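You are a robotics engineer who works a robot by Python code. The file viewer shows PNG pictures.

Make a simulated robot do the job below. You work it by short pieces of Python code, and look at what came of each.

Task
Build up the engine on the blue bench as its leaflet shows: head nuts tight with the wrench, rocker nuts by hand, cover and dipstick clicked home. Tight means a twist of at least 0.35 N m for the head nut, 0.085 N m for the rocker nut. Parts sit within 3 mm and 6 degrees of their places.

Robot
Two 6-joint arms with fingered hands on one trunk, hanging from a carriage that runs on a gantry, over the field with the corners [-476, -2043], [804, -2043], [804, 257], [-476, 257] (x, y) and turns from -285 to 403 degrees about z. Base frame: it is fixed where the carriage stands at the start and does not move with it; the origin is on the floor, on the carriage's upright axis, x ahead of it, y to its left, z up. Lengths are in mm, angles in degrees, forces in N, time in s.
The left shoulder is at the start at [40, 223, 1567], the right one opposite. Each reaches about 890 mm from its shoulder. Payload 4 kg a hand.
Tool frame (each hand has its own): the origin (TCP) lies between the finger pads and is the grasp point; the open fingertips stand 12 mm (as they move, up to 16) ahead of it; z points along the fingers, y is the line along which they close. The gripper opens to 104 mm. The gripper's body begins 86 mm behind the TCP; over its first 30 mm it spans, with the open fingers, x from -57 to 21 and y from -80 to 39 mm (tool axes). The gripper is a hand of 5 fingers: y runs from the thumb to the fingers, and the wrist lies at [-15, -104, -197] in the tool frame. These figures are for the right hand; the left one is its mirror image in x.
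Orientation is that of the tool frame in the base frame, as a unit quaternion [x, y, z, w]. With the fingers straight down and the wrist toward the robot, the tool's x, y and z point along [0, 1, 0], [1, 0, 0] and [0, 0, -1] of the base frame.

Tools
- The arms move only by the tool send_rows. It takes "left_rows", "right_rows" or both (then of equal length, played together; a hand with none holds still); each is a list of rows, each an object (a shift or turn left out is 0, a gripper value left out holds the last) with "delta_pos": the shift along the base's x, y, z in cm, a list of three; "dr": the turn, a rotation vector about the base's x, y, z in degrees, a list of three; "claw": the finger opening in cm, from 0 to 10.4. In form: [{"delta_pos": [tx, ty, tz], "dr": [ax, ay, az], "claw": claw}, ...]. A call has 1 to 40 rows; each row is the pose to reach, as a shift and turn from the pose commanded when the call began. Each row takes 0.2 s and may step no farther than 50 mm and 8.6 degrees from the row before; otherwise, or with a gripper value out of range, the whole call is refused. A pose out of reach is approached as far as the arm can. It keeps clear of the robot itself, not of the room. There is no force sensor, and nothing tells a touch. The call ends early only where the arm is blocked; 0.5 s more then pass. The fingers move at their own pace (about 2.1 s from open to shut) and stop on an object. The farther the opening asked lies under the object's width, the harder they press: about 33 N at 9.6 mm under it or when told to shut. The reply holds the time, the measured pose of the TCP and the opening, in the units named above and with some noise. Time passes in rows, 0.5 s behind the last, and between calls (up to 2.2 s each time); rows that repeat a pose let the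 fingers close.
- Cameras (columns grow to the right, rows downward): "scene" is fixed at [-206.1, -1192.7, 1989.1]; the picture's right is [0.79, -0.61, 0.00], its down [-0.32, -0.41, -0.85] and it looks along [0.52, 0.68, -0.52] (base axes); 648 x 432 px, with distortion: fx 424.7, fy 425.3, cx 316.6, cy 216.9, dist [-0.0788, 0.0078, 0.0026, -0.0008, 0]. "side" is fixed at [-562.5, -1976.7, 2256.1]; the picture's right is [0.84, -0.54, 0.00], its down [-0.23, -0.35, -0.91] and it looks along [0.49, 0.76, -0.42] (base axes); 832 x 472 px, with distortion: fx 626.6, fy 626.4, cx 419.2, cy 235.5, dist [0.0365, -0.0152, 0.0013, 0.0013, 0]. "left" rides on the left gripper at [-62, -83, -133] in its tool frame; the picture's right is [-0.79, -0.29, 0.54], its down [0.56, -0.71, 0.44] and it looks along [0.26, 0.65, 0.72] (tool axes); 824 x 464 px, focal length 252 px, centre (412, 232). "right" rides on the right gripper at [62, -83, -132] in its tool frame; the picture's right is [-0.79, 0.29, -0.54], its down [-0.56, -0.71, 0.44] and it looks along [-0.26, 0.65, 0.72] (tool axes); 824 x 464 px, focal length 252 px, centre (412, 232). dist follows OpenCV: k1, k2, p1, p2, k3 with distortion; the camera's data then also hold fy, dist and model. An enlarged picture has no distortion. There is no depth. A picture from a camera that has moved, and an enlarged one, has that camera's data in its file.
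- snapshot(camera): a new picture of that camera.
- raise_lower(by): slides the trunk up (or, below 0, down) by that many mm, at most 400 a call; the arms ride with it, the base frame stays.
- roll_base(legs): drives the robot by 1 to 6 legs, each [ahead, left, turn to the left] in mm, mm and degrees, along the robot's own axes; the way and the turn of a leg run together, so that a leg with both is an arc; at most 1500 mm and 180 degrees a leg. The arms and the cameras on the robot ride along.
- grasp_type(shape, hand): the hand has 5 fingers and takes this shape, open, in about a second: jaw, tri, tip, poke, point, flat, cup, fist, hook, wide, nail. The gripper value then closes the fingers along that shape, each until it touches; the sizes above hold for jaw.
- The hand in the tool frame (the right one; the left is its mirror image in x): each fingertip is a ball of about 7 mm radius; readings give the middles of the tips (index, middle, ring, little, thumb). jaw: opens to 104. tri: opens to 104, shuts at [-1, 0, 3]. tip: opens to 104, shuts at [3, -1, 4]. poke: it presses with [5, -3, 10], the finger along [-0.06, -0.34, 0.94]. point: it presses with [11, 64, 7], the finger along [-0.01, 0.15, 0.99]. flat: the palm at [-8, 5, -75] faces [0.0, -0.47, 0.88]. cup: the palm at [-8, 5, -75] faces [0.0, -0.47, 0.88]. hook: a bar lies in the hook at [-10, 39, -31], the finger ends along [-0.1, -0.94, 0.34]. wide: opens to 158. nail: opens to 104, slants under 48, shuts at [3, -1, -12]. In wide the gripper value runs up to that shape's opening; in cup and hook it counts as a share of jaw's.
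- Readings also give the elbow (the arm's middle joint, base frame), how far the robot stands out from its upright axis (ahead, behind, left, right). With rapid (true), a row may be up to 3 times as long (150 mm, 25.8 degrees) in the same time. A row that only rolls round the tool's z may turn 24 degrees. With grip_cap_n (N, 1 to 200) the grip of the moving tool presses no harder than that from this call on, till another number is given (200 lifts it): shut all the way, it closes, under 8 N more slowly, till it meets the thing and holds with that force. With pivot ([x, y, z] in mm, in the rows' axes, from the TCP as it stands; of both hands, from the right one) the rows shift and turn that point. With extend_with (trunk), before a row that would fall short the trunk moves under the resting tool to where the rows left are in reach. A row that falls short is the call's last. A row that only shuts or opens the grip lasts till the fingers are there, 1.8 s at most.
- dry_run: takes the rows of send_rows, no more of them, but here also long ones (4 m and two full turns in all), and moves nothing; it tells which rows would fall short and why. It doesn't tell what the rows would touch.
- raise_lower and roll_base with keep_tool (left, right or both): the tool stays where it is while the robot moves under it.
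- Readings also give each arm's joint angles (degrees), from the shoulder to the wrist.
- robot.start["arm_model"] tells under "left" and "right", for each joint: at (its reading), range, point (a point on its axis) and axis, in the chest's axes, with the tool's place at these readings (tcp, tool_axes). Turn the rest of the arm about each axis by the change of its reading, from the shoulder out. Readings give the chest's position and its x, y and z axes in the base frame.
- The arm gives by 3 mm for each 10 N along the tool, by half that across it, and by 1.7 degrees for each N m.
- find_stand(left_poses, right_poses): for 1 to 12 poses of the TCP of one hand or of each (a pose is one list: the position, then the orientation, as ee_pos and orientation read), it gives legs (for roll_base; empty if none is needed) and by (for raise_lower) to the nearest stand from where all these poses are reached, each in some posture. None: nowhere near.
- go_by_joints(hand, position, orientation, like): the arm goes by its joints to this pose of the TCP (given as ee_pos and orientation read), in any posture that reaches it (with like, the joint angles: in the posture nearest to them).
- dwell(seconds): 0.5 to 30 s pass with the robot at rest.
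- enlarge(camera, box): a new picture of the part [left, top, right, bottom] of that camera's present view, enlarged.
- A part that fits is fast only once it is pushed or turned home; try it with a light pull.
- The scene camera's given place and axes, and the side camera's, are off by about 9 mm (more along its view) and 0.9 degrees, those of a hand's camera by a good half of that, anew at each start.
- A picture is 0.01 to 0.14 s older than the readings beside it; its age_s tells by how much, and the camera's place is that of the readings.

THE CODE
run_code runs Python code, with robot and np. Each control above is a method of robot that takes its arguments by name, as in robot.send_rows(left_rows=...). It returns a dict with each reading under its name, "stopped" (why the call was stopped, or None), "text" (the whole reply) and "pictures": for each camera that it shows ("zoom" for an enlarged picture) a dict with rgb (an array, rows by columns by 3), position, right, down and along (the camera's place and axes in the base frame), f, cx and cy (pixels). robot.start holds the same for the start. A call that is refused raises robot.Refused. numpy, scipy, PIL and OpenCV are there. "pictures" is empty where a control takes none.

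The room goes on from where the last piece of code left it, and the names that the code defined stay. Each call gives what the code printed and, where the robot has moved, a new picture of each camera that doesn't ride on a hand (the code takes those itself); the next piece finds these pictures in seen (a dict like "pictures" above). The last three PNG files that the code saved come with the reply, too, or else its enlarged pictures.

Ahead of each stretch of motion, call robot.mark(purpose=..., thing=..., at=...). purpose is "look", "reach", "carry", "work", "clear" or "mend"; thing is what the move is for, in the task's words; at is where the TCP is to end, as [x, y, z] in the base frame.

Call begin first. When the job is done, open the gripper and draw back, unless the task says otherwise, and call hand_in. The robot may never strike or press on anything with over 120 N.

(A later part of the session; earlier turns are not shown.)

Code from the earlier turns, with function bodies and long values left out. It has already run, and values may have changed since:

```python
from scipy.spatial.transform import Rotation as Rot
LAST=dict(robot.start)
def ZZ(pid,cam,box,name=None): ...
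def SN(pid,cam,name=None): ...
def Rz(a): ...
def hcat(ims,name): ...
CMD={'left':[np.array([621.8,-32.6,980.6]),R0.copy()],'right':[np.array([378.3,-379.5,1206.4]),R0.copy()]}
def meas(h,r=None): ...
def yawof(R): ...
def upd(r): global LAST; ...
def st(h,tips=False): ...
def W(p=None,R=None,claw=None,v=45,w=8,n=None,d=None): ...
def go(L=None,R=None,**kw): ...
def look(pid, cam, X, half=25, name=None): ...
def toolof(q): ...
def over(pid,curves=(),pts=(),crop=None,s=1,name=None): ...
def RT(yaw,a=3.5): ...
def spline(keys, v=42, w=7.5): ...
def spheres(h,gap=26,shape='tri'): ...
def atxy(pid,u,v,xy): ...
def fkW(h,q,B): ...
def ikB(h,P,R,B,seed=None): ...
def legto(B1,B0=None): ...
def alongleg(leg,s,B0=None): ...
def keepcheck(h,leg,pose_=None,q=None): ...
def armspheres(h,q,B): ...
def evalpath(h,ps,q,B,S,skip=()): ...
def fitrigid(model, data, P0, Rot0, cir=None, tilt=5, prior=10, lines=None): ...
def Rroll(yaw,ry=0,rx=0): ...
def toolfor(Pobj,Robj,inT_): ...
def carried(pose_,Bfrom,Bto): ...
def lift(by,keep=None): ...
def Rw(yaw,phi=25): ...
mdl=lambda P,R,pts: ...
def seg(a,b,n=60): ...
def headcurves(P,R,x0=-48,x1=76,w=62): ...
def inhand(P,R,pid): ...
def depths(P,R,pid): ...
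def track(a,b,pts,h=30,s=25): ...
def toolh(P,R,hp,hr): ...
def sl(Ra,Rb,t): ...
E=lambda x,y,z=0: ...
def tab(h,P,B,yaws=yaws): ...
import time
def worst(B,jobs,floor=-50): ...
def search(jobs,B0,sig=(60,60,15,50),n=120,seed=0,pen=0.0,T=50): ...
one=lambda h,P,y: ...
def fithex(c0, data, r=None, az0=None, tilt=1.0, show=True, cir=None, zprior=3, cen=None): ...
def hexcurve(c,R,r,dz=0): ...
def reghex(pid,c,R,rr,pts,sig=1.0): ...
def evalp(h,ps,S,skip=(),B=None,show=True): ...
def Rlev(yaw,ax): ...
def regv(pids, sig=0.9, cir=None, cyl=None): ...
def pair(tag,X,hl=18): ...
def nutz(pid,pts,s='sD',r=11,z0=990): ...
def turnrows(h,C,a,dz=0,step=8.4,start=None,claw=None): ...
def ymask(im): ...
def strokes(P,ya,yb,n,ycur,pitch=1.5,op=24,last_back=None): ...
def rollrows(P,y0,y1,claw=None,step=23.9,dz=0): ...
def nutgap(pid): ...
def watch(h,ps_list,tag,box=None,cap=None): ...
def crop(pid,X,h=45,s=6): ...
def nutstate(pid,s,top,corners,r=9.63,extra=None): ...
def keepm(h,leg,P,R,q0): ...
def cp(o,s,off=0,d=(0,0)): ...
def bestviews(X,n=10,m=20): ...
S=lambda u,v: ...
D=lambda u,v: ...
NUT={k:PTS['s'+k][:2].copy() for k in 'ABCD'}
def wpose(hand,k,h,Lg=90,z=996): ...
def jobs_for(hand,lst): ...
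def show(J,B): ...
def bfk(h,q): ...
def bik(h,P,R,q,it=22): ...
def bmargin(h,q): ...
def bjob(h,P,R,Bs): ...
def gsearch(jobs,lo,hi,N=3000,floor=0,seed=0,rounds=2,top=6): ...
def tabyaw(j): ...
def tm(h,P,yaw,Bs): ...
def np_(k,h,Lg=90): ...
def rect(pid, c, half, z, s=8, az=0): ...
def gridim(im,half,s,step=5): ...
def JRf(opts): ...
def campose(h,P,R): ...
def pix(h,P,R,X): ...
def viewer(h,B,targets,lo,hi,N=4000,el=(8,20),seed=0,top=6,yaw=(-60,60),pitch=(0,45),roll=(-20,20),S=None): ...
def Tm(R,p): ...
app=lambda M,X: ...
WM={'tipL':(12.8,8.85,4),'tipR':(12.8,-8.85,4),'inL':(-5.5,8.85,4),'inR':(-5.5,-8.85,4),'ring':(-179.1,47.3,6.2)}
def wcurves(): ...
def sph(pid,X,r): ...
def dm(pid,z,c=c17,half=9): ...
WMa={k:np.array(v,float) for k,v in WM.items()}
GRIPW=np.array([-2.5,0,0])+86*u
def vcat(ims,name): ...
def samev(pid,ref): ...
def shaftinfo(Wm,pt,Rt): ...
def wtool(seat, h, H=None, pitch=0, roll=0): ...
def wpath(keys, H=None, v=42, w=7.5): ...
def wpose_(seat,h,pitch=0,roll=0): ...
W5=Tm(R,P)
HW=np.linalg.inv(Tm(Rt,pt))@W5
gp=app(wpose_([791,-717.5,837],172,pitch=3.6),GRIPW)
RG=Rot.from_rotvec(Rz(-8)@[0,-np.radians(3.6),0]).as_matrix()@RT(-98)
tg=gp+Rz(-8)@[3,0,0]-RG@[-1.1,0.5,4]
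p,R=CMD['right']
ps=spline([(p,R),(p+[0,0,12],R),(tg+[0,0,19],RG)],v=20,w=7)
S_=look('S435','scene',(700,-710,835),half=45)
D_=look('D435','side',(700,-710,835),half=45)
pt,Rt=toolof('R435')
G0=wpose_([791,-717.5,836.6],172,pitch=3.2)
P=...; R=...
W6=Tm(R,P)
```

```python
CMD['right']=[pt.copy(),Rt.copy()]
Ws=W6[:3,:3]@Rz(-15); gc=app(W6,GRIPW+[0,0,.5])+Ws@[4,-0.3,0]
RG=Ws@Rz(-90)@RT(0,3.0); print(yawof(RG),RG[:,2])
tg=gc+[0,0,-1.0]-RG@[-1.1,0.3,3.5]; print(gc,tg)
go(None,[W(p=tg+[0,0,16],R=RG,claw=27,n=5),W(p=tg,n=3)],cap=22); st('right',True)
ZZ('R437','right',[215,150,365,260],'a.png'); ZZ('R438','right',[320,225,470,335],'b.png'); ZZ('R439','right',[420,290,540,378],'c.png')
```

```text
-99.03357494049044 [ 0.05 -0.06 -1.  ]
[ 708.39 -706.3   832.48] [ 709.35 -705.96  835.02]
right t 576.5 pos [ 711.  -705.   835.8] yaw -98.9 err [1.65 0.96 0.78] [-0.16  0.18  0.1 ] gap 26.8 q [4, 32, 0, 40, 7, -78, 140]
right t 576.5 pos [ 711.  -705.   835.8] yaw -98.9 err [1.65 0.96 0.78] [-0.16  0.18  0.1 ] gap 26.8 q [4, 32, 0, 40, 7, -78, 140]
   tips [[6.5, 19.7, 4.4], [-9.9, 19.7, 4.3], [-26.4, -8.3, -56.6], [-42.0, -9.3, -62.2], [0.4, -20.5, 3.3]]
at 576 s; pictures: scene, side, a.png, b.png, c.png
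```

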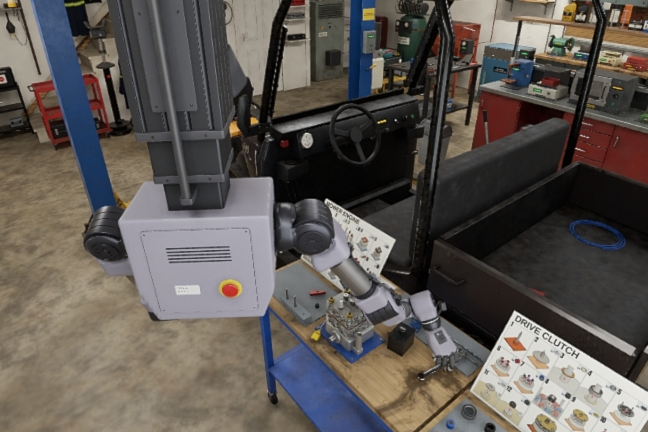

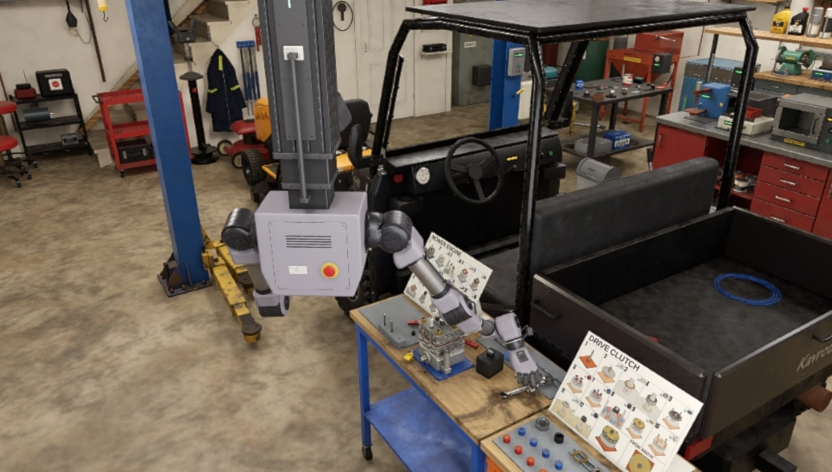

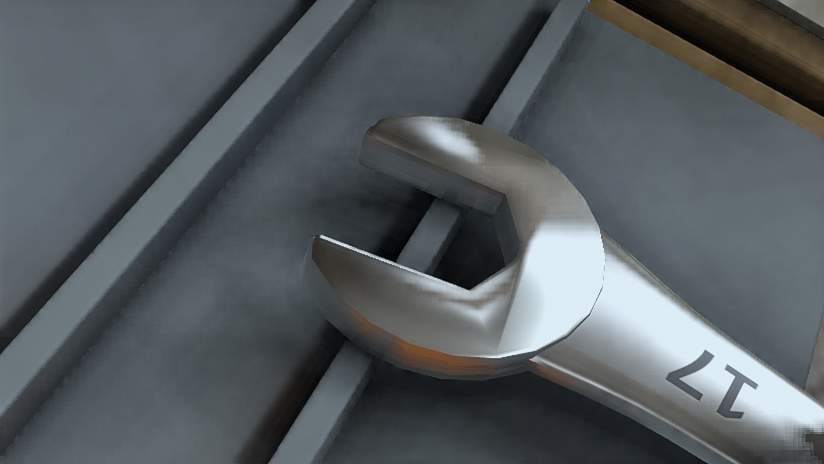

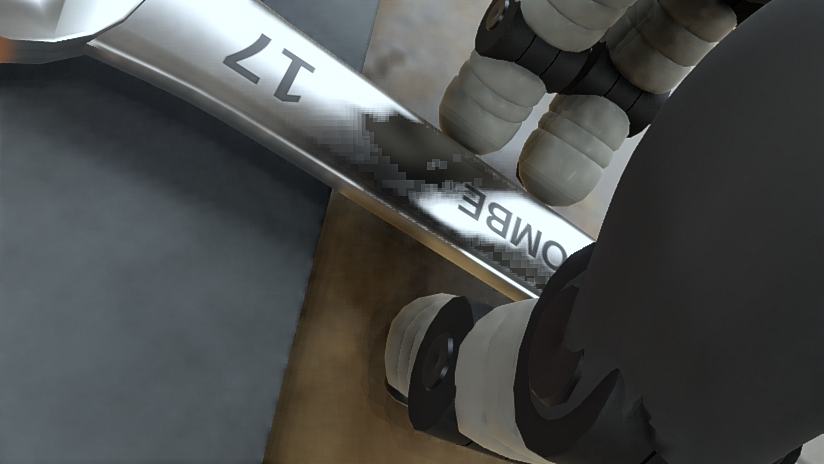

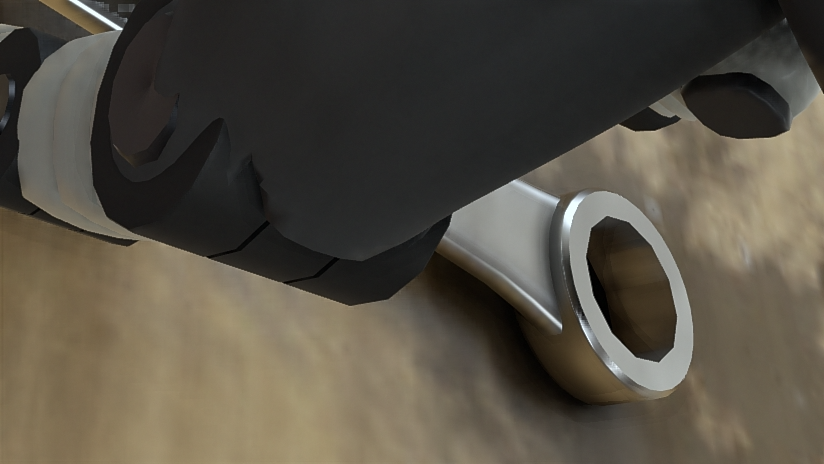

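```python
def winhand(pj,jaw,pr,ringpts,G0,tilt=.3,prior=10):
    P,R=fitrigid(WMa,{pj:jaw},G0[:3,3],G0[:3,:3],cir={pr:[(WM['ring'],9.7,ringpts)]} if pr else None,tilt=tilt,prior=prior)
    Wm=Tm(R,P); pt,Rt=toolof(pj); Ws=R@Rz(-15); g=app(Wm,GRIPW+[0,0,.5]); tips=np.array(LAST['right_fingertips'])
    print('az %.1f roll %.1f pitch %.1f'%(np.degrees(np.arctan2(Ws[1,0],Ws[0,0])),np.degrees(np.arcsin(Ws[2,1])),np.degrees(np.arcsin(Ws[2,0]))),'grip in tool',Rt.T@(g-pt))
    print('tips in shaft frame',[(Ws.T@(pt+Rt@t-g)).round(1) for t in tips[[0,1,4]]]); return Wm,pt,Rt
rp=[(608,215),(628,222),(650,243),(667,273),(677,310),(674,345),(659,362),(637,358),(613,334),(594,297),(586,257),(592,228)]
W7,pt,Rt=winhand('R437',dict(tipR=(366,133),inR=(505,194),inL=(470,290),tipL=(319,236)),'R439',rp,W6)
tips=np.array(LAST['right_fingertips']); Tw=[pt+Rt@t for t in tips[[0,1,4]]]; print(np.round(Tw,1))
over('R438',[app(W7,c) for c in wcurves()]+[(sph('R438',X,7),(255,0,0)) for X in Tw],name='a.png'); over('R439',[app(W7,c) for c in wcurves()],name='b.png')
```

```text
origin [ 792.6  -716.77  838.99] yaw 6.35 up [-3.38  0.51] res [ 1.9  1.8  0.4 -0.8 -1.2  0.9 -0.7 -1.2  0.7 -0.3 -0.   0.2  0.3  0.1  0.4  0.3 -0.1  0.1  0.4  0.2]
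az -8.7 roll 0.0 pitch 3.4 grip in tool [-4.9   0.32  3.36]
tips in shaft frame [array([ 11.4, -19.4,  -0. ]), array([ -5. , -19.4,   0.2]), array([ 5.3, 20.8, -1.1])]
[[ 713.5 -725.   834.9]
 [ 697.3 -722.5  834.1]
 [ 713.7 -684.4  833.4]]
at 576 s; pictures: a.png, b.png
```

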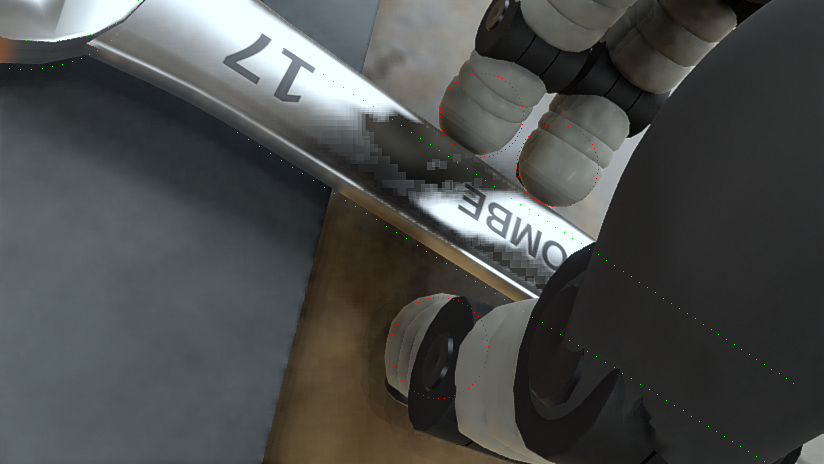

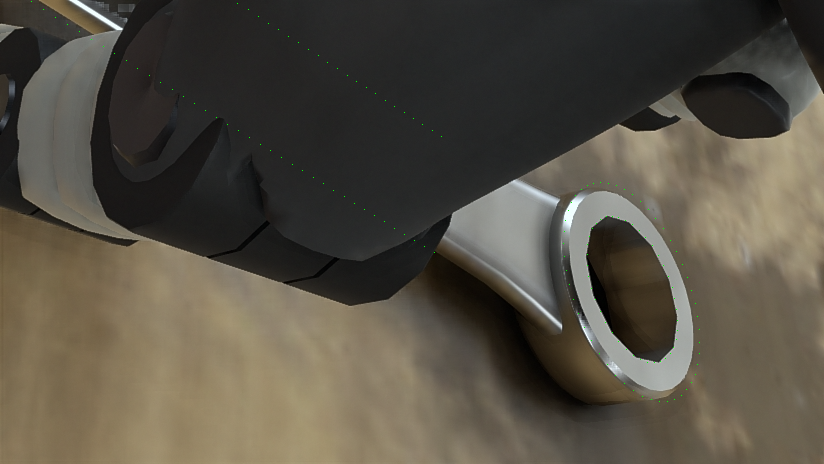

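```python
d=(W7[:3,:3]@Rz(-15))@[0,-1.0,0]
go(None,[W(d=[d[0],d[1],-1.6],n=1),W(claw=0,n=1),W(n=2)],cap=22); st('right',True)
ZZ('R440','right',[215,150,365,260],'a.png'); ZZ('R441','right',[320,225,470,335],'b.png'); ZZ('R442','right',[420,290,540,378],'c.png')
```

```text
right t 578.6 pos [ 711.1 -705.1  833.4] yaw -98.9 err [ 1.9   1.85 -0.02] [-0.16  0.18  0.1 ] gap 4.6 q [5, 32, 0, 38, 6, -77, 139]
right t 578.6 pos [ 711.1 -705.1  833.4] yaw -98.9 err [ 1.9   1.85 -0.02] [-0.16  0.18  0.1 ] gap 4.6 q [5, 32, 0, 38, 6, -77, 139]
   tips [[6.0, 5.0, 3.4], [-9.5, 2.4, 0.7], [-27.3, -7.4, -63.6], [-42.0, -9.2, -68.9], [0.4, -0.4, -1.9]]
at 579 s; pictures: scene, side, a.png, b.png, c.png
```

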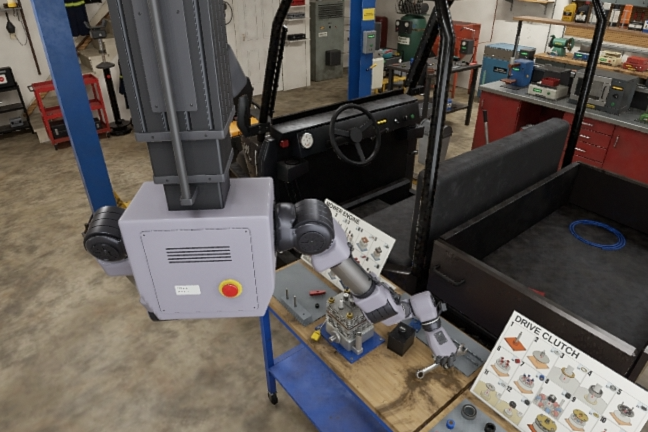

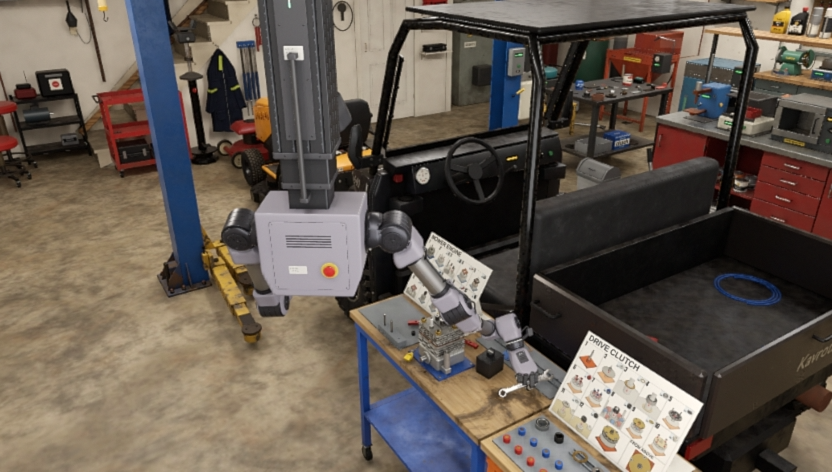

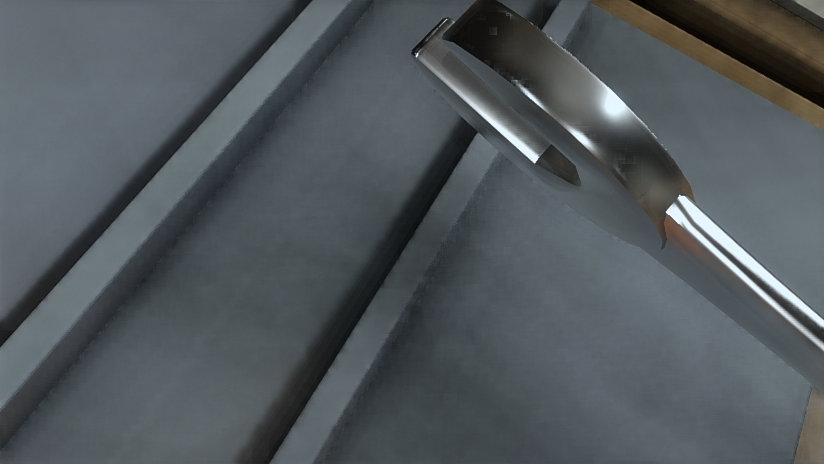

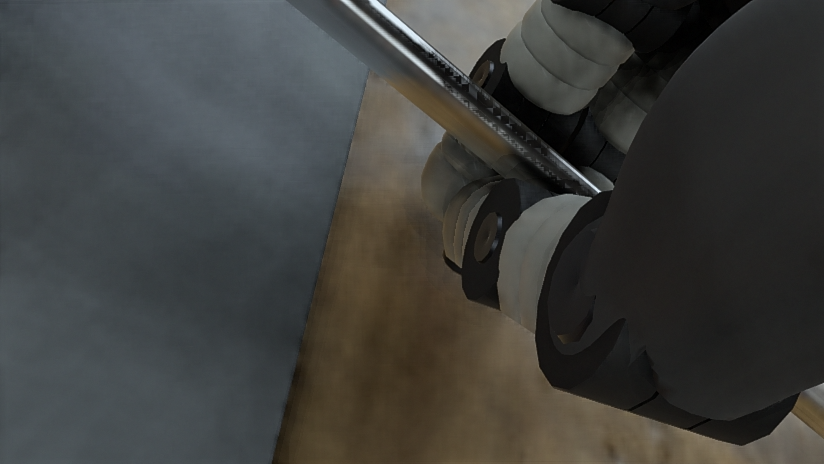

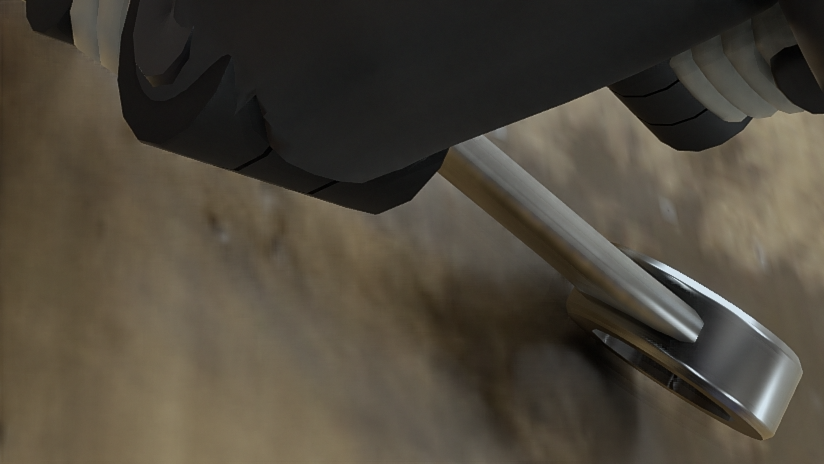

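```python
SN('R443','right','a.png')
look('S443','scene',(700,-710,840),half=45,name='b.png'); look('D443','side',(700,-710,840),half=45,name='c.png')
```

```text
at 579 s; pictures: a.png, b.png, c.png
```

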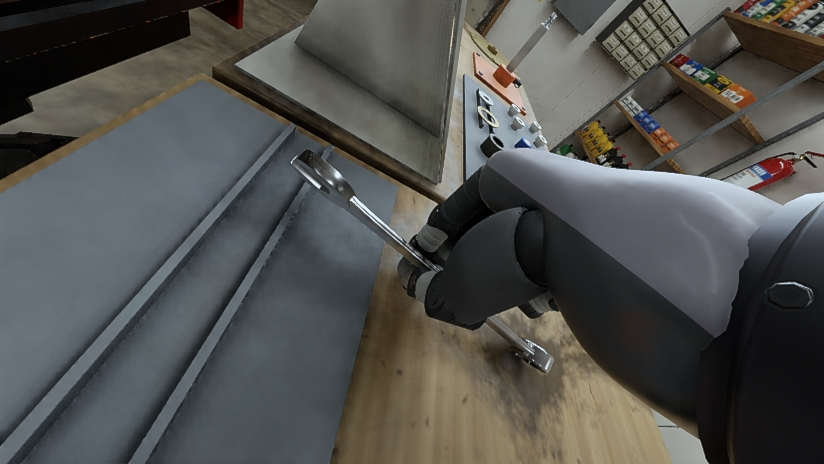

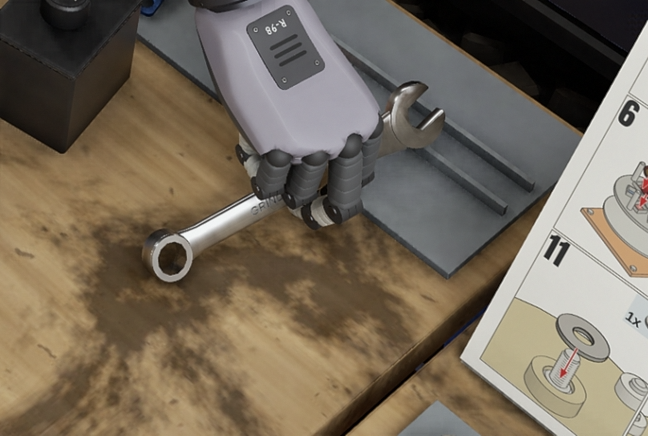

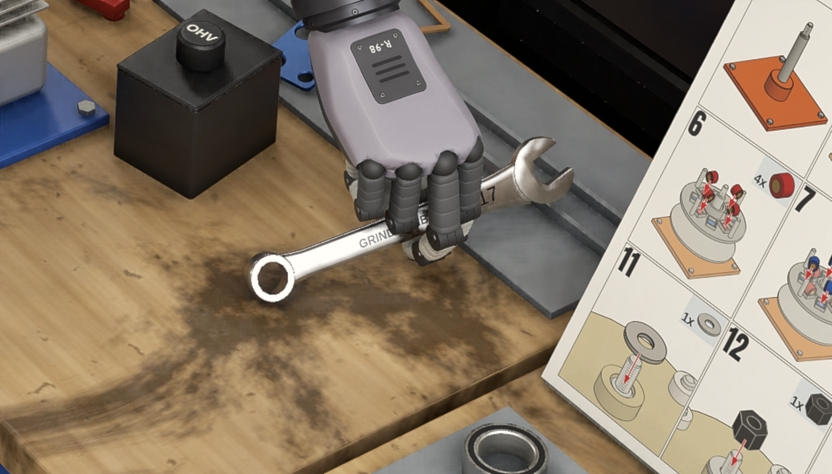

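```python
a=crop('D443',(790,-710,855),h=45,s=6); b=crop('S443',(790,-710,855),h=45,s=6); hcat([a,b],'a.png')
WMb=dict(WMa); WMb.update({k+'b':np.array([v[0],v[1],-3.]) for k,v in WMa.items() if k!='ring'}); WMb['ringb']=np.array([-179.1,47.3,-5.2])
G0=wpose_([790,-712,855],172,pitch=5,roll=65)
P,R=fitrigid(WMb,{'R440':dict(tipRb=(414,54),inRb=(538,164),tipLb=(444,38)),'R442':dict(ringb=(662,374)),'S443':dict(ring=(172,257),tipL=(428,88),tipR=(444,111)),'D443':dict(ring=(272,277),tipL=(556,143),tipR=(574,169))},G0[:3,3],G0[:3,:3],tilt=40,prior=20)
W8=Tm(R,P); pt,Rt=toolof('R440'); shaftinfo(W8,pt,Rt)
over('R441',[app(W8,c) for c in wcurves()],name='b.png'); over('R440',[app(W8,c) for c in wcurves()],name='c.png')
```

```text
D443 crop [489, 124, 579, 214] scale 6
S443 crop [358, 65, 448, 155] scale 6
origin [ 787.81 -720.12  863.34] yaw -3.41 up [-14.19 -47.62] res [ 0.  -0.8 -2.8 -2.1  0.3  1.6  0.6  0.6  0.7  4.   0.3  0.9 -0.7  0.2  1.   3.  -0.1  0.7 -2.2 -0.3]
az -11.5 roll 58.6 pitch 8.8
grip point [ 702.2  -703.06  849.24] in tool [ -7.66  -1.08 -17.08]
  tip in shaft frame [ 11.94 -21.76  -5.19]
  tip in shaft frame [  6.6  -14.24  -7.05]
at 579 s; pictures: a.png, b.png, c.png
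```

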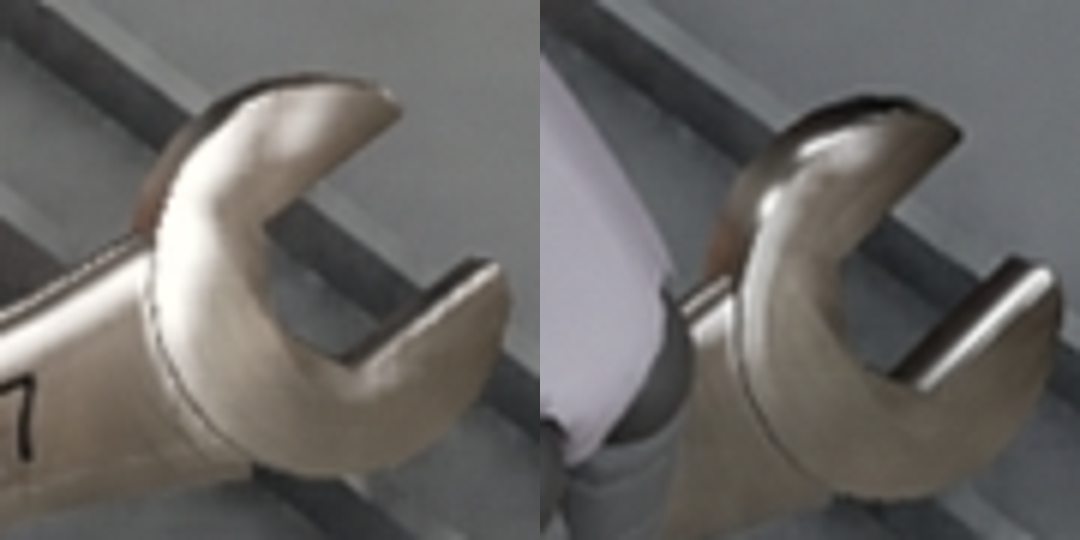

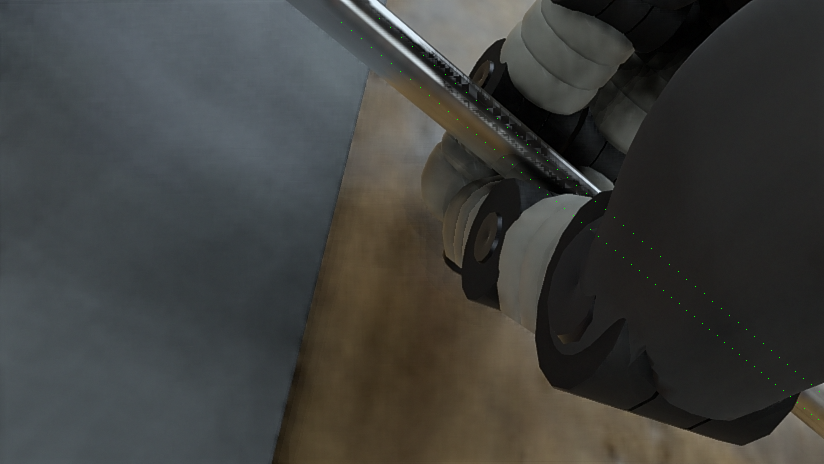

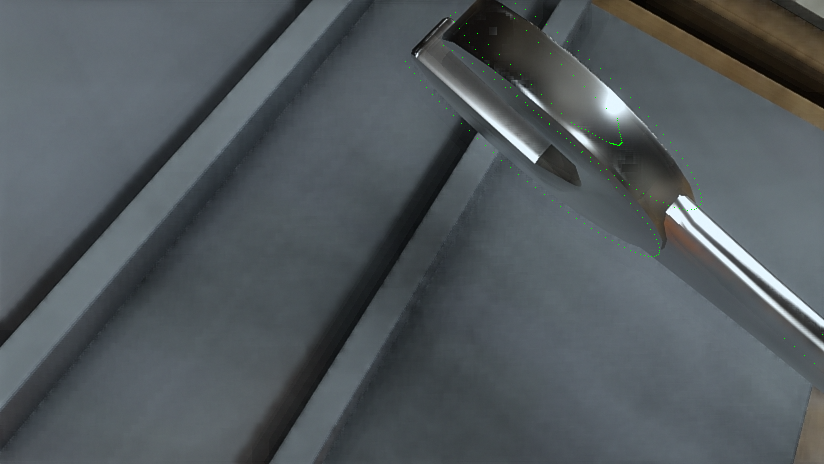

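```python
def Rflat(h,al=0,up=True):
    u=lambda a:np.array([np.cos(np.radians(a)),np.sin(np.radians(a)),0])
    x=u(h+180+al); y=np.array([0,0,-1. if up else 1.]); return np.c_[x,y,np.cross(x,y)]
def fpose(k,h,al=0,Lg=84,z=988.5):
    R=Rflat(h,al); return np.r_[NUT[k]+Lg*np.array([np.cos(np.radians(h)),np.sin(np.radians(h))]),z]-R@[-1.1,0,3.5],R
def bjob2(h,P,R,Bs,seeds,ret=False):
    Rt=Rot.from_euler('z',Bs[:,2:3],degrees=True).as_matrix().transpose(0,2,1)
    Pc=(Rt@(np.array(P,float)-Bs[:,[0,1,3]])[...,None])[...,0]; Rc=Rt@R; best=np.full(len(Bs),-99.); Q=np.zeros((len(Bs),7))
    wr=Pc+Rc@np.array([-15,-104,-197.]); ok=np.linalg.norm(wr-[40,-223,0],axis=1)<730
    for s in seeds:
        ix=np.where((best<0)&ok)[0]
        if not len(ix): break
        q,e=bik(h,Pc[ix],Rc[ix],np.tile(np.array(s,float),(len(ix),1)),22); m=np.where(e<.5,bmargin(h,q),-99); k=m>best[ix]; best[ix[k]]=m[k]; Q[ix[k]]=q[k]
    return (best,Q) if ret else best
SEEDS=[[0,30,0,80,70,-60,110],[0,30,0,80,-70,-60,-110],[0,30,0,80,130,-40,20],[0,30,0,80,-130,-40,-20]]
rng=np.random.default_rng(1); N=40000
lo=np.array([-400,-1400,-180,1400.]);hi=np.array([800,250,180,1620.]); BS=lo+(hi-lo)*rng.random((N,4))
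# keep stands whose right shoulder is within reach of the engine and that face it roughly
sh=BS[:,:2]+np.einsum('nij,j->ni',Rot.from_euler('z',BS[:,2:3],degrees=True).as_matrix()[:,:2,:2],[40,-223]); dv=np.array([537,-398])-sh
rel=(np.degrees(np.arctan2(dv[:,1],dv[:,0]))-BS[:,2]+180)%360-180
BS=BS[(np.linalg.norm(dv,axis=1)<900)&(np.abs(rel)<75)]; print(len(BS))
OPTF={'A':[(158,98),(98,38)],'B':[(109,35)],'C':[(-34,-100),(-94,-150)],'D':[(-70,-130),(-130,-190),(170,125)]}
t0=time.time(); MF={}
for k,l in OPTF.items():
    for a,b in l:
        m=np.full(len(BS),99.); Qs=None
        for h in np.linspace(a,b,3):
            ix=np.where(m>0)[0]; mm,Q=bjob2('right',*fpose(k,h),BS[ix],SEEDS,True)
            if Qs is not None: mm=np.where(np.abs(Q-Qs[ix]).max(1)<75,mm,-99)
            else: Qs=np.zeros((len(BS),7))
            Qs[ix]=Q; m[ix]=np.minimum(m[ix],mm)
        MF[k,a]=m; i=m.argmax(); print(k,a,b,(m>5).sum(),BS[i].round(0),m[i].round(1),Qs[i].round(0),round(time.time()-t0))
```

```text
12267
A 158 98 360 [  13. -824.  108. 1481.] 28.0 [ 13.  18.   0.  57. -36. -79. -75.] 8
A 98 38 270 [-182. -231.   52. 1458.] 29.6 [ 20.  19.   0.  51. -35. -81. -75.] 16
B 109 35 137 [ -93. -300.   66. 1488.] 24.7 [ 15.  25.   0.  48. -26. -86. -64.] 24
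C -34 -100 136 [ 588. -819.  136. 1601.] 17.3 [-43.   8.   0. 101.  76. -27.  92.] 28
C -94 -150 236 [ 212. -751.   82. 1594.] 21.9 [-33.  19.   0.  97.  78. -32. 100.] 33
D -70 -130 221 [  402. -1023.   115.  1532.] 23.0 [-19.  10.   0. 100.  42. -35. 138.] 39
D -130 -190 302 [  729. -1108.   166.  1405.] 26.2 [ 16.  14.   0.  70. -39. -81. -92.] 45
D 170 125 679 [  252. -1081.   137.  1522.] 32.5 [  9.  20.   0.  52. -34. -73. -69.] 53
at 579 s; pictures: none, as the robot has not moved
```

```python
import itertools
keys=list(MF)
for r in (2,3):
    for cb in itertools.combinations(keys,r):
        if len({k for k,_ in cb})<r: continue
        m=np.min([MF[c] for c in cb],0); i=m.argmax()
        if m[i]>0: print(cb,(m>0).sum(),BS[i].round(0),m[i].round(1))
```

```text
(('A', 158), ('B', 109)) 35 [  32. -631.   88. 1428.] 7.9
(('A', 158), ('C', -34)) 16 [ 248. -796.  117. 1540.] 6.3
(('A', 158), ('C', -94)) 15 [ 532.  -74.  -23. 1614.] 5.5
(('A', 158), ('D', -70)) 47 [ 753.  -68.  -59. 1575.] 9.2
(('A', 158), ('D', -130)) 20 [ 507. -898.  163. 1532.] 6.3
(('A', 158), ('D', 170)) 250 [ 153. -929.  117. 1434.] 22.0
(('A', 98), ('B', 109)) 174 [-118. -299.   65. 1492.] 19.8
(('A', 98), ('C', -34)) 7 [ 284. -659.  118. 1620.] 5.0
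(('A', 98), ('C', -94)) 2 [  74. -542.   81. 1561.] 1.0
(('A', 98), ('D', -70)) 14 [  17. -411.   73. 1526.] 6.0
(('A', 98), ('D', -130)) 3 [  -4. -346.   50. 1543.] 2.9
(('A', 98), ('D', 170)) 17 [ -60.  -72.   18. 1530.] 7.6
(('B', 109), ('C', -34)) 16 [ 174. -565.  101. 1587.] 8.8
(('B', 109), ('C', -94)) 4 [ 116. -342.   67. 1565.] 7.8
(('B', 109), ('D', -70)) 21 [ 109. -404.   78. 1618.] 11.7
(('B', 109), ('D', -130)) 6 [  78. -296.   48. 1567.] 2.4
(('B', 109), ('D', 170)) 7 [ 118. -627.  101. 1538.] 2.6
(('C', -34), ('D', -70)) 75 [ 444. -913.  129. 1523.] 10.6
(('C', -34), ('D', -130)) 17 [ 621.  -25.  -29. 1588.] 6.2
(('C', -34), ('D', 170)) 20 [ 621.  -25.  -29. 1588.] 6.4
(('C', -94), ('D', -70)) 201 [ 161. -685.   93. 1610.] 16.2
(('C', -94), ('D', -130)) 59 [  755. -1018.  -178.  1559.] 8.8
(('C', -94), ('D', 170)) 23 [  168. -1003.    98.  1482.] 6.9
(('A', 158), ('B', 109), ('C', -34)) 4 [ 118. -627.  101. 1538.] 5.1
(('A', 158), ('B', 109), ('C', -94)) 1 [  86. -480.   77. 1562.] 0.4
(('A', 158), ('B', 109), ('D', -70)) 10 [  45. -321.   64. 1542.] 4.8
(('A', 158), ('B', 109), ('D', -130)) 1 [ 727. -172.  -73. 1610.] 2.0
(('A', 158), ('B', 109), ('D', 170)) 3 [ 118. -627.  101. 1538.] 2.6
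(('A', 158), ('C', -34), ('D', -70)) 7 [ 569.  -93.  -19. 1610.] 2.3
(('A', 158), ('C', -34), ('D', -130)) 6 [ 569.  -93.  -19. 1610.] 2.3
(('A', 158), ('C', -34), ('D', 170)) 13 [ 361. -122.   -5. 1581.] 3.1
(('A', 158), ('C', -94), ('D', -70)) 12 [ 532.  -74.  -23. 1614.] 5.1
(('A', 158), ('C', -94), ('D', -130)) 5 [ 532.  -74.  -23. 1614.] 5.1
(('A', 158), ('C', -94), ('D', 170)) 8 [ 532.  -74.  -23. 1614.] 5.5
(('A', 98), ('B', 109), ('C', -34)) 6 [ 113. -563.   92. 1548.] 3.3
(('A', 98), ('B', 109), ('C', -94)) 1 [  86. -480.   77. 1562.] 0.4
(('A', 98), ('B', 109), ('D', -70)) 12 [  17. -411.   73. 1526.] 6.0
(('A', 98), ('B', 109), ('D', -130)) 1 [ 727. -172.  -73. 1610.] 2.0
(('A', 98), ('B', 109), ('D', 170)) 3 [ 118. -627.  101. 1538.] 2.6
(('A', 98), ('C', -34), ('D', -70)) 4 [ 284. -659.  118. 1620.] 5.0
(('A', 98), ('C', -34), ('D', 170)) 2 [ 118. -627.  101. 1538.] 2.6
(('A', 98), ('C', -94), ('D', -70)) 2 [  74. -542.   81. 1561.] 1.0
(('A', 98), ('C', -94), ('D', 170)) 1 [  74. -542.   81. 1561.] 1.0
(('B', 109), ('C', -34), ('D', -70)) 7 [ 116. -342.   67. 1565.] 4.5
(('B', 109), ('C', -34), ('D', 170)) 3 [ 118. -627.  101. 1538.] 2.6
(('B', 109), ('C', -94), ('D', -70)) 2 [ 116. -342.   67. 1565.] 7.8
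at 579 s; pictures: none, as the robot has not moved
```

```python
rng=np.random.default_rng(2); N=26000
lo=np.array([-250,-1150,-110,1440.]);hi=np.array([420,250,150,1625.]); BS2=lo+(hi-lo)*rng.random((N,4))
sh=BS2[:,:2]+np.einsum('nij,j->ni',Rot.from_euler('z',BS2[:,2:3],degrees=True).as_matrix()[:,:2,:2],[40,-223]); dv=np.array([500,-400])-sh
rel=(np.degrees(np.arctan2(dv[:,1],dv[:,0]))-BS2[:,2]+180)%360-180
BS2=BS2[(np.linalg.norm(dv,axis=1)<750)&(rel>-85)&(rel<35)][:5000]; print(len(BS2))
SI=[[0,30,0,80,70,-60,110],[0,30,0,80,125,-35,30]]
def strokem(k,a,b,al,Bs,seeds):
    m,Q=bjob2('right',*fpose(k,a,al),Bs,seeds,True)
    for h in np.linspace(a,b,4)[1:]:
        ix=np.where(m>0)[0]
        if not len(ix): break
        P,R=fpose(k,h,al); Rt=Rot.from_euler('z',Bs[ix,2:3],degrees=True).as_matrix().transpose(0,2,1)
        q,e=bik('right',(Rt@(P-Bs[ix][:,[0,1,3]])[...,None])[...,0],Rt@R,Q[ix],14); m[ix]=np.minimum(m[ix],np.where(e<.5,bmargin('right',q),-99)); Q[ix]=q
    return m,Q
OPT2={'A':[(158,105),(98,45)],'B':[(109,45)],'C':[(-34,-100),(-94,-150)],'D':[(-70,-125),(-130,-185),(170,125)]}
M2={}; t0=time.time()
for al in (-30,0,30):
    for k,l in OPT2.items():
        for a,b in l:
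            m,Q=strokem(k,a,b,al,BS2,SI); m=np.where(Q[:,4]>0,m,-99); M2[al,k,a]=m; i=m.argmax(); print(al,k,a,(m>5).sum(),BS2[i].round(0),m[i].round(1),Q[i].round(0))
    for cb in ('AB','CD','AD','BC','BD','ABD','BCD','ACD','ABCD'):
        m=np.min([np.max([M2[al,k,a] for a,b in OPT2[k]],0) for k in cb],0); i=m.argmax()
        if m[i]>0: print('  >>',al,cb,(m>0).sum(),BS2[i].round(0),m[i].round(1),[max(OPT2[k],key=lambda ab:M2[al,k,ab[0]][i]) for k in cb])
print(time.time()-t0)
```

```text
5000
-30 A 158 87 [ 282.  234.  -39. 1555.] 21.5 [-14.  10.   0.  92.  45. -33. 135.]
-30 A 98 0 [ 104. -594.  107. 1559.] 3.0 [  17.   25.    0.   33.   10. -106.  -20.]
-30 B 109 1 [ 381. -653.  118. 1597.] 5.6 [  25.   15.    0.   24.   14. -104.   -4.]
-30 C -34 65 [ 319. -768.  103. 1622.] 17.4 [-43.  27.   0.  87. 121. -30.  61.]
-30 C -94 190 [ 137. -601.   52. 1503.] 21.9 [-39.  15.   0. 118.  54. -38. 124.]
-30 D -70 244 [ 189. -786.   79. 1530.] 23.8 [-37.  11.   0. 113.  54. -36. 121.]
-30 D -130 212 [  65. -340.   15. 1523.] 21.4 [-37.   9.   0. 115.  53. -41. 118.]
-30 D 170 212 [ 391.  -35.  -42. 1600.] 25.8 [-32.  16.   0.  96.  78. -40.  92.]
  >> -30 AB 1 [ 282. -658.  114. 1570.] 0.1 [(98, 45), (109, 45)]
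  >> -30 CD 228 [ 160. -676.   67. 1479.] 14.6 [(-94, -150), (-70, -125)]
  >> -30 AD 49 [ 410.   57.  -42. 1509.] 14.6 [(158, 105), (170, 125)]
  >> -30 BC 3 [ 381. -653.  118. 1597.] 2.4 [(109, 45), (-34, -100)]
0 A 158 220 [  42.  117.  -10. 1502.] 24.2 [-12.  18.   0.  98.  46. -38. 143.]
0 A 98 5 [ 247. -696.  131. 1614.] 13.8 [  9.  21.   0.  35.   7. -97. -20.]
0 B 109 6 [ 335. -691.  138. 1621.] 12.2 [ -0.  24.   0.  43.  17. -99. -15.]
0 C -34 39 [ 248. -636.  116. 1623.] 14.0 [-48.  31.   0.  58. 138. -61.  23.]
0 C -94 267 [ 239. -718.   79. 1567.] 24.0 [-38.  15.   0. 106.  70. -35. 104.]
0 D -70 246 [ 278. -813.  103. 1607.] 23.1 [-36.  19.   0.  95.  87. -33.  88.]
0 D -130 272 [ -65. -693.   59. 1556.] 24.3 [-13.  13.   0.  91.  52. -34. 130.]
0 D 170 341 [ -20. -146.    4. 1526.] 26.9 [-16.  14.   0.  99.  51. -40. 132.]
  >> 0 AB 7 [ 247. -696.  131. 1614.] 10.7 [(98, 45), (109, 45)]
  >> 0 CD 292 [ 316. -887.  100. 1532.] 15.7 [(-94, -150), (-70, -125)]
  >> 0 AD 127 [ 213.  -11.  -13. 1597.] 15.3 [(158, 105), (170, 125)]
  >> 0 BC 2 [ 335. -691.  138. 1621.] 3.6 [(109, 45), (-34, -100)]
  >> 0 ACD 1 [ 398. -145.   -7. 1613.] 2.4 [(158, 105), (-94, -150), (170, 125)]
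30 A 158 339 [ -76. -170.   21. 1514.] 25.8 [-13.  14.   0.  98.  44. -37. 142.]
30 A 98 80 [ 404.  214.  -44. 1492.] 25.2 [-17.  12.   0. 106.  43. -43. 140.]
30 B 109 31 [ 330.  250.  -32. 1539.] 22.3 [ -3.   9.   0.  84.  37. -32. 146.]
30 C -34 54 [ 255. -774.  133. 1609.] 17.0 [-41.  39.   0.  51. 129. -71.  25.]
30 C -94 205 [ 319. -768.  103. 1622.] 23.1 [-35.  21.   0.  90.  94. -37.  79.]
30 D -70 173 [ 389. -882.  133. 1617.] 24.0 [-37.  29.   0.  87. 111. -34.  72.]
30 D -130 404 [ 121. -621.   71. 1602.] 25.1 [-34.  17.   0.  97.  81. -36.  92.]
30 D 170 465 [  77. -282.   21. 1613.] 28.7 [-26.  16.   0.  91.  78. -39.  94.]
  >> 30 AB 51 [ 330.  250.  -32. 1539.] 19.3 [(98, 45), (109, 45)]
  >> 30 CD 266 [ 136. -550.   97. 1613.] 16.1 [(-94, -150), (-70, -125)]
  >> 30 AD 241 [ 274. -129.    4. 1612.] 18.9 [(158, 105), (170, 125)]
  >> 30 ACD 5 [ 280. -182.   31. 1624.] 7.7 [(158, 105), (-94, -150), (-130, -185)]
36.34164214134216
at 579 s; pictures: none, as the robot has not moved
```

```python
p,R=CMD['right']
Rn=Rot.from_rotvec(Rz(-9)@[0,-np.radians(1.8),0]).as_matrix()@R
go(None,[W(p=p+[-1,-2.5,13.5],R=Rn,claw=16,n=2),W(n=1)]); st('right',True)
ZZ('R444','right',[215,130,385,240],'a.png'); ZZ('R445','right',[320,205,470,315],'b.png'); ZZ('R446','right',[450,310,570,398])
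S_=look('S444','scene',(700,-710,840),half=45); D_=look('D444','side',(700,-710,840),half=45); hcat([S_['rgb'],D_['rgb']],'c.png')
```

```text
right t 579.7 pos [ 708.7 -707.8  847.5] yaw -99.1 err [0.5  1.65 0.58] [-0.01  0.25  0.03] gap 14.8 q [-1, 34, 0, 48, 8, -81, 142]
right t 579.7 pos [ 708.7 -707.8  847.5] yaw -99.1 err [0.5  1.65 0.58] [-0.01  0.25  0.03] gap 14.8 q [-1, 34, 0, 48, 8, -81, 142]
   tips [[6.9, 13.6, 3.7], [-9.9, 13.2, 3.4], [-25.5, -7.5, -59.0], [-42.4, -8.9, -65.6], [0.2, -11.9, 1.5]]
at 580 s; pictures: scene, side, a.png, b.png, c.png
```

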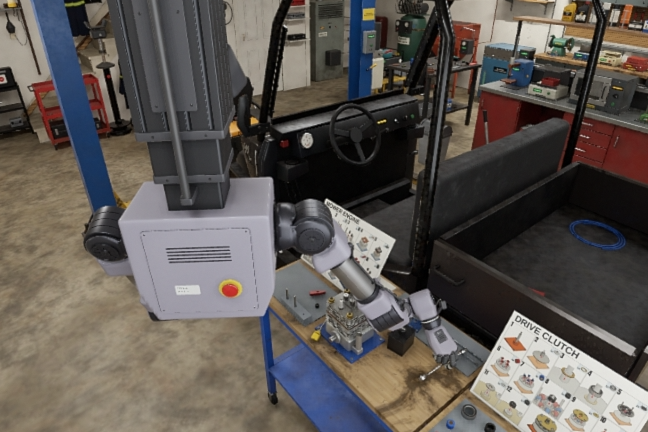

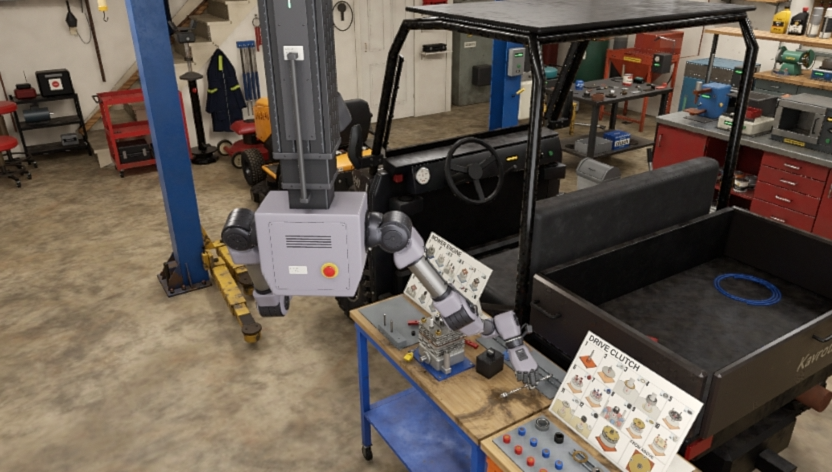

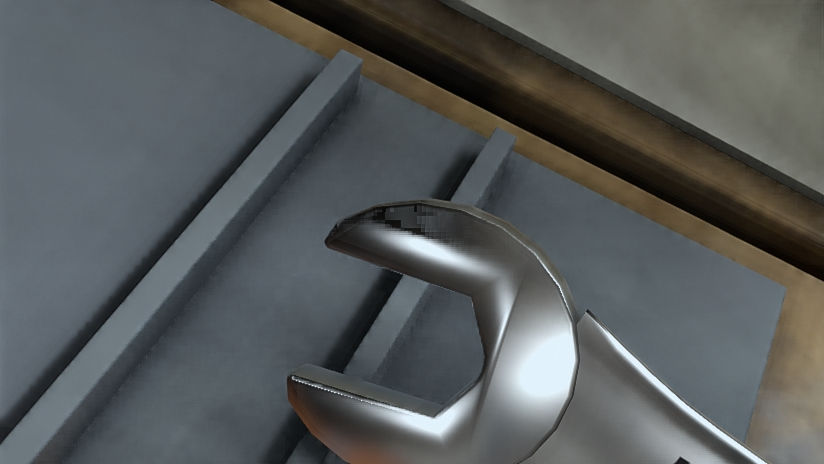

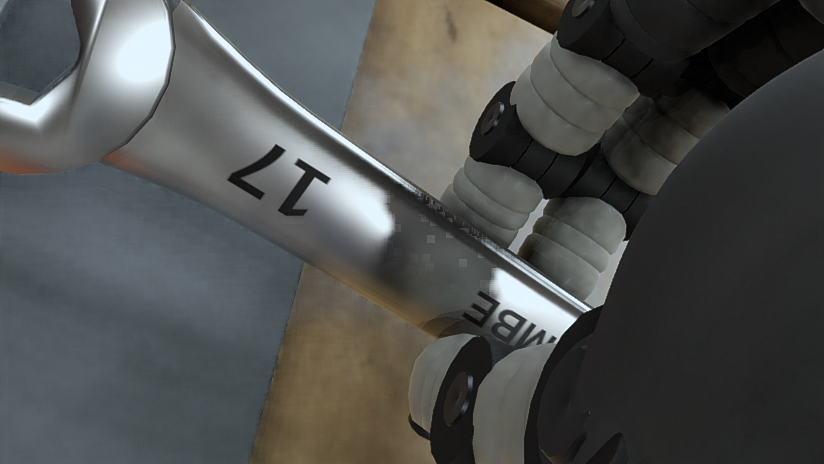

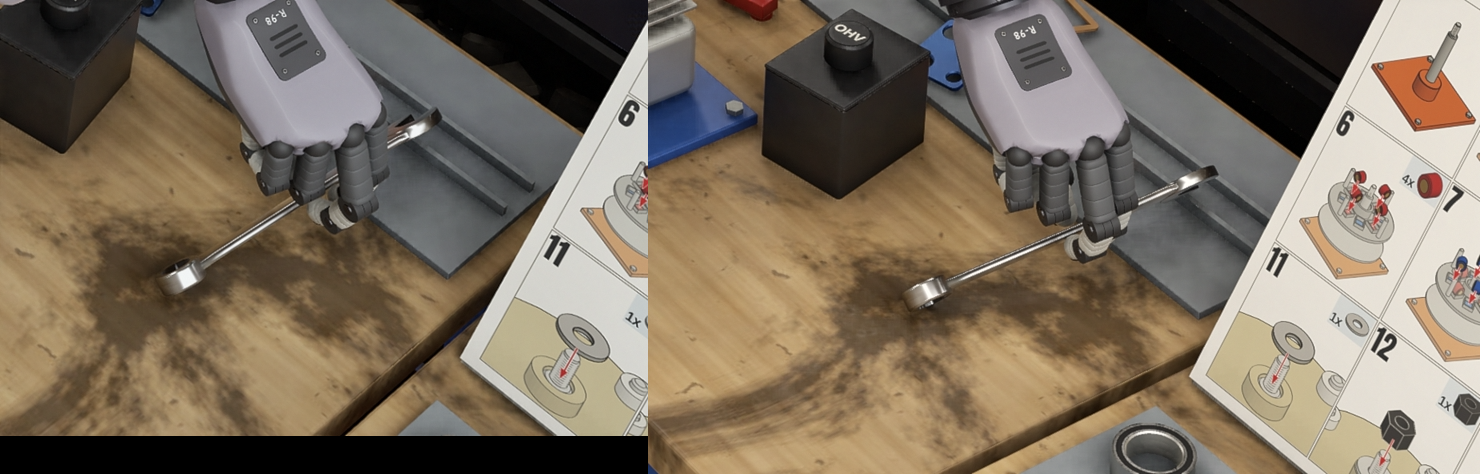

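```python
G0=wpose_([790,-712,850],172,pitch=5,roll=-50)
P,R=fitrigid(WMb,{'R444':dict(tipR=(327,244),inR=(472,298),inL=(436,416),tipL=(292,377))},G0[:3,3],G0[:3,:3],tilt=40,prior=20)
ZZ('R447','right',[420,310,570,420],'a.png')
a=crop('D444',(610,-690,835),h=45,s=6); b=crop('S444',(610,-690,835),h=45,s=6); hcat([a,b],'b.png')
```

```text
origin [ 788.59 -720.71  851.  ] yaw 5.02 up [-1.34 45.51] res [-0.3  4.   0.5 -1.4 -0.3  0.8  0.  -1.3]
D444 crop [233, 238, 323, 328] scale 6
S444 crop [132, 218, 222, 308] scale 6
at 580 s; pictures: a.png, b.png
```

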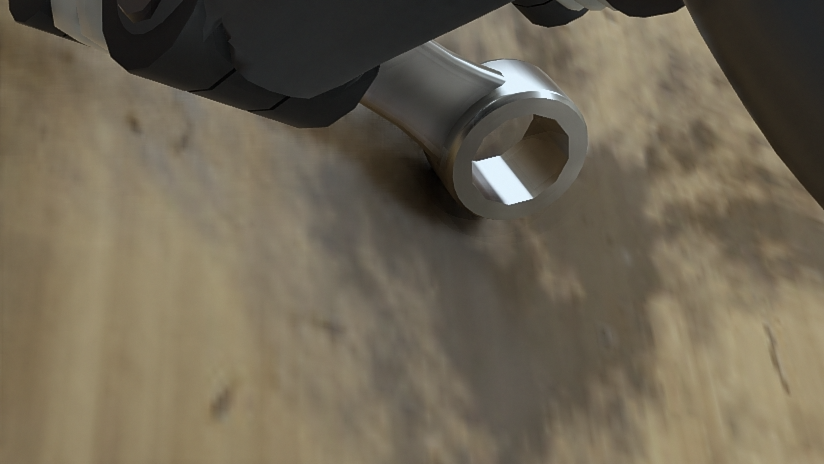

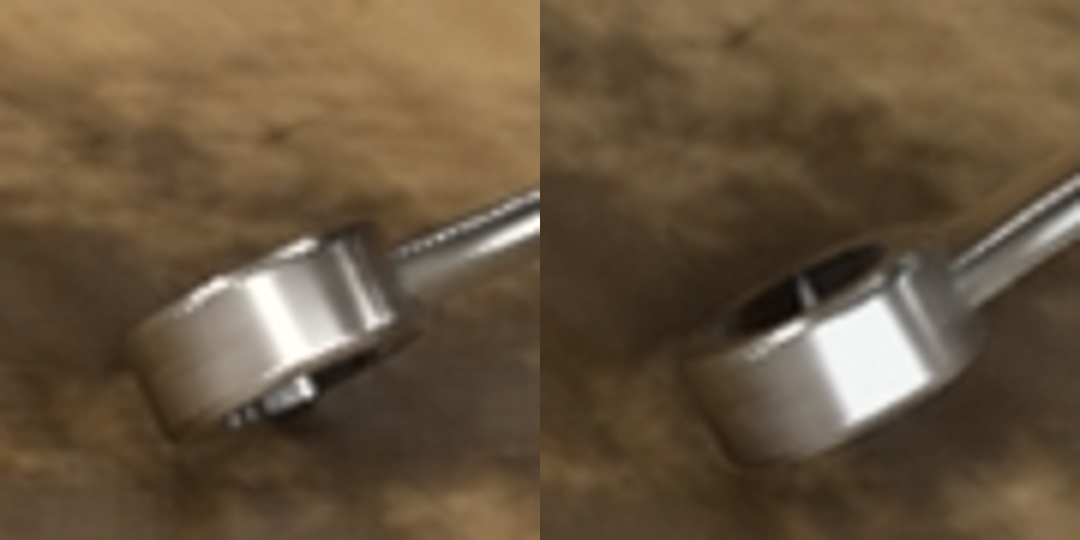

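```python
G0=Tm(R,P)
W9,pt,Rt=winhand('R444',dict(tipR=(327,244),inR=(472,298),inL=(436,416),tipL=(292,377)),'R447',[(534,114),(555,120),(569,136),(568,158),(557,180),(534,198),(509,205),(485,200),(472,183),(472,162),(485,137),(508,119)],G0,tilt=20)
tips=np.array(LAST['right_fingertips']); Tw=[pt+Rt@t for t in tips[[0,1,4]]]; print(np.round(Tw,1),app(W9,GRIPW),app(W9,WM['ring']))
over('R445',[app(W9,c) for c in wcurves()]+[(sph('R445',X,7),(255,0,0)) for X in Tw],name='a.png')
```

```text
origin [ 788.28 -719.82  852.21] yaw 1.87 up [ 2.24 45.62] res [ 0.7  1.9  0.5 -1.1 -1.7  2.  -0.3 -3.1  0.1 -0.1  0.5 -0.4  0.   0.   0.3  0.6  0.1 -0.4 -0.   0.7]
az -7.2 roll -52.3 pitch 5.8 grip in tool [-8.31  1.22  3.36]
tips in shaft frame [array([ 14.9,  -7.8, -10.1]), array([-1.9, -7.8, -9.1]), array([ 8.9,  7.1, 10.9])]
[[ 714.  -723.3  845.7]
 [ 697.5 -720.3  844.6]
 [ 711.2 -697.   845.9]] [ 700.92 -709.14  843.78] [ 605.59 -692.1   837.75]
at 580 s; pictures: a.png
```

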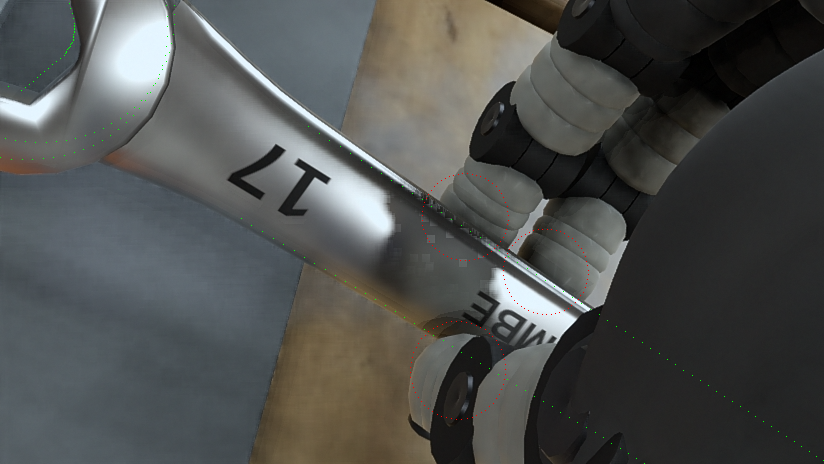

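```python
go(None,[W(d=[0,0,-0.5],claw=0,n=1),W(n=3)],cap=24); st('right',True)
ZZ('R448','right',[215,130,385,240],'a.png'); ZZ('R449','right',[320,205,470,315],'b.png'); ZZ('R450','right',[420,310,570,420],'c.png')
```

```text
right t 581.7 pos [ 709.3 -708.3  846.7] yaw -99.0 err [1.1  1.15 0.28] [-0.01  0.25  0.14] gap 3.4 q [-1, 34, 0, 48, 9, -81, 142]
right t 581.7 pos [ 709.3 -708.3  846.7] yaw -99.0 err [1.1  1.15 0.28] [-0.01  0.25  0.14] gap 3.4 q [-1, 34, 0, 48, 9, -81, 142]
   tips [[5.4, 8.5, 3.0], [-10.1, 7.6, 3.5], [-27.0, -6.8, -62.9], [-41.6, -8.8, -67.6], [0.3, -6.4, 1.9]]
at 582 s; pictures: scene, side, a.png, b.png, c.png
```

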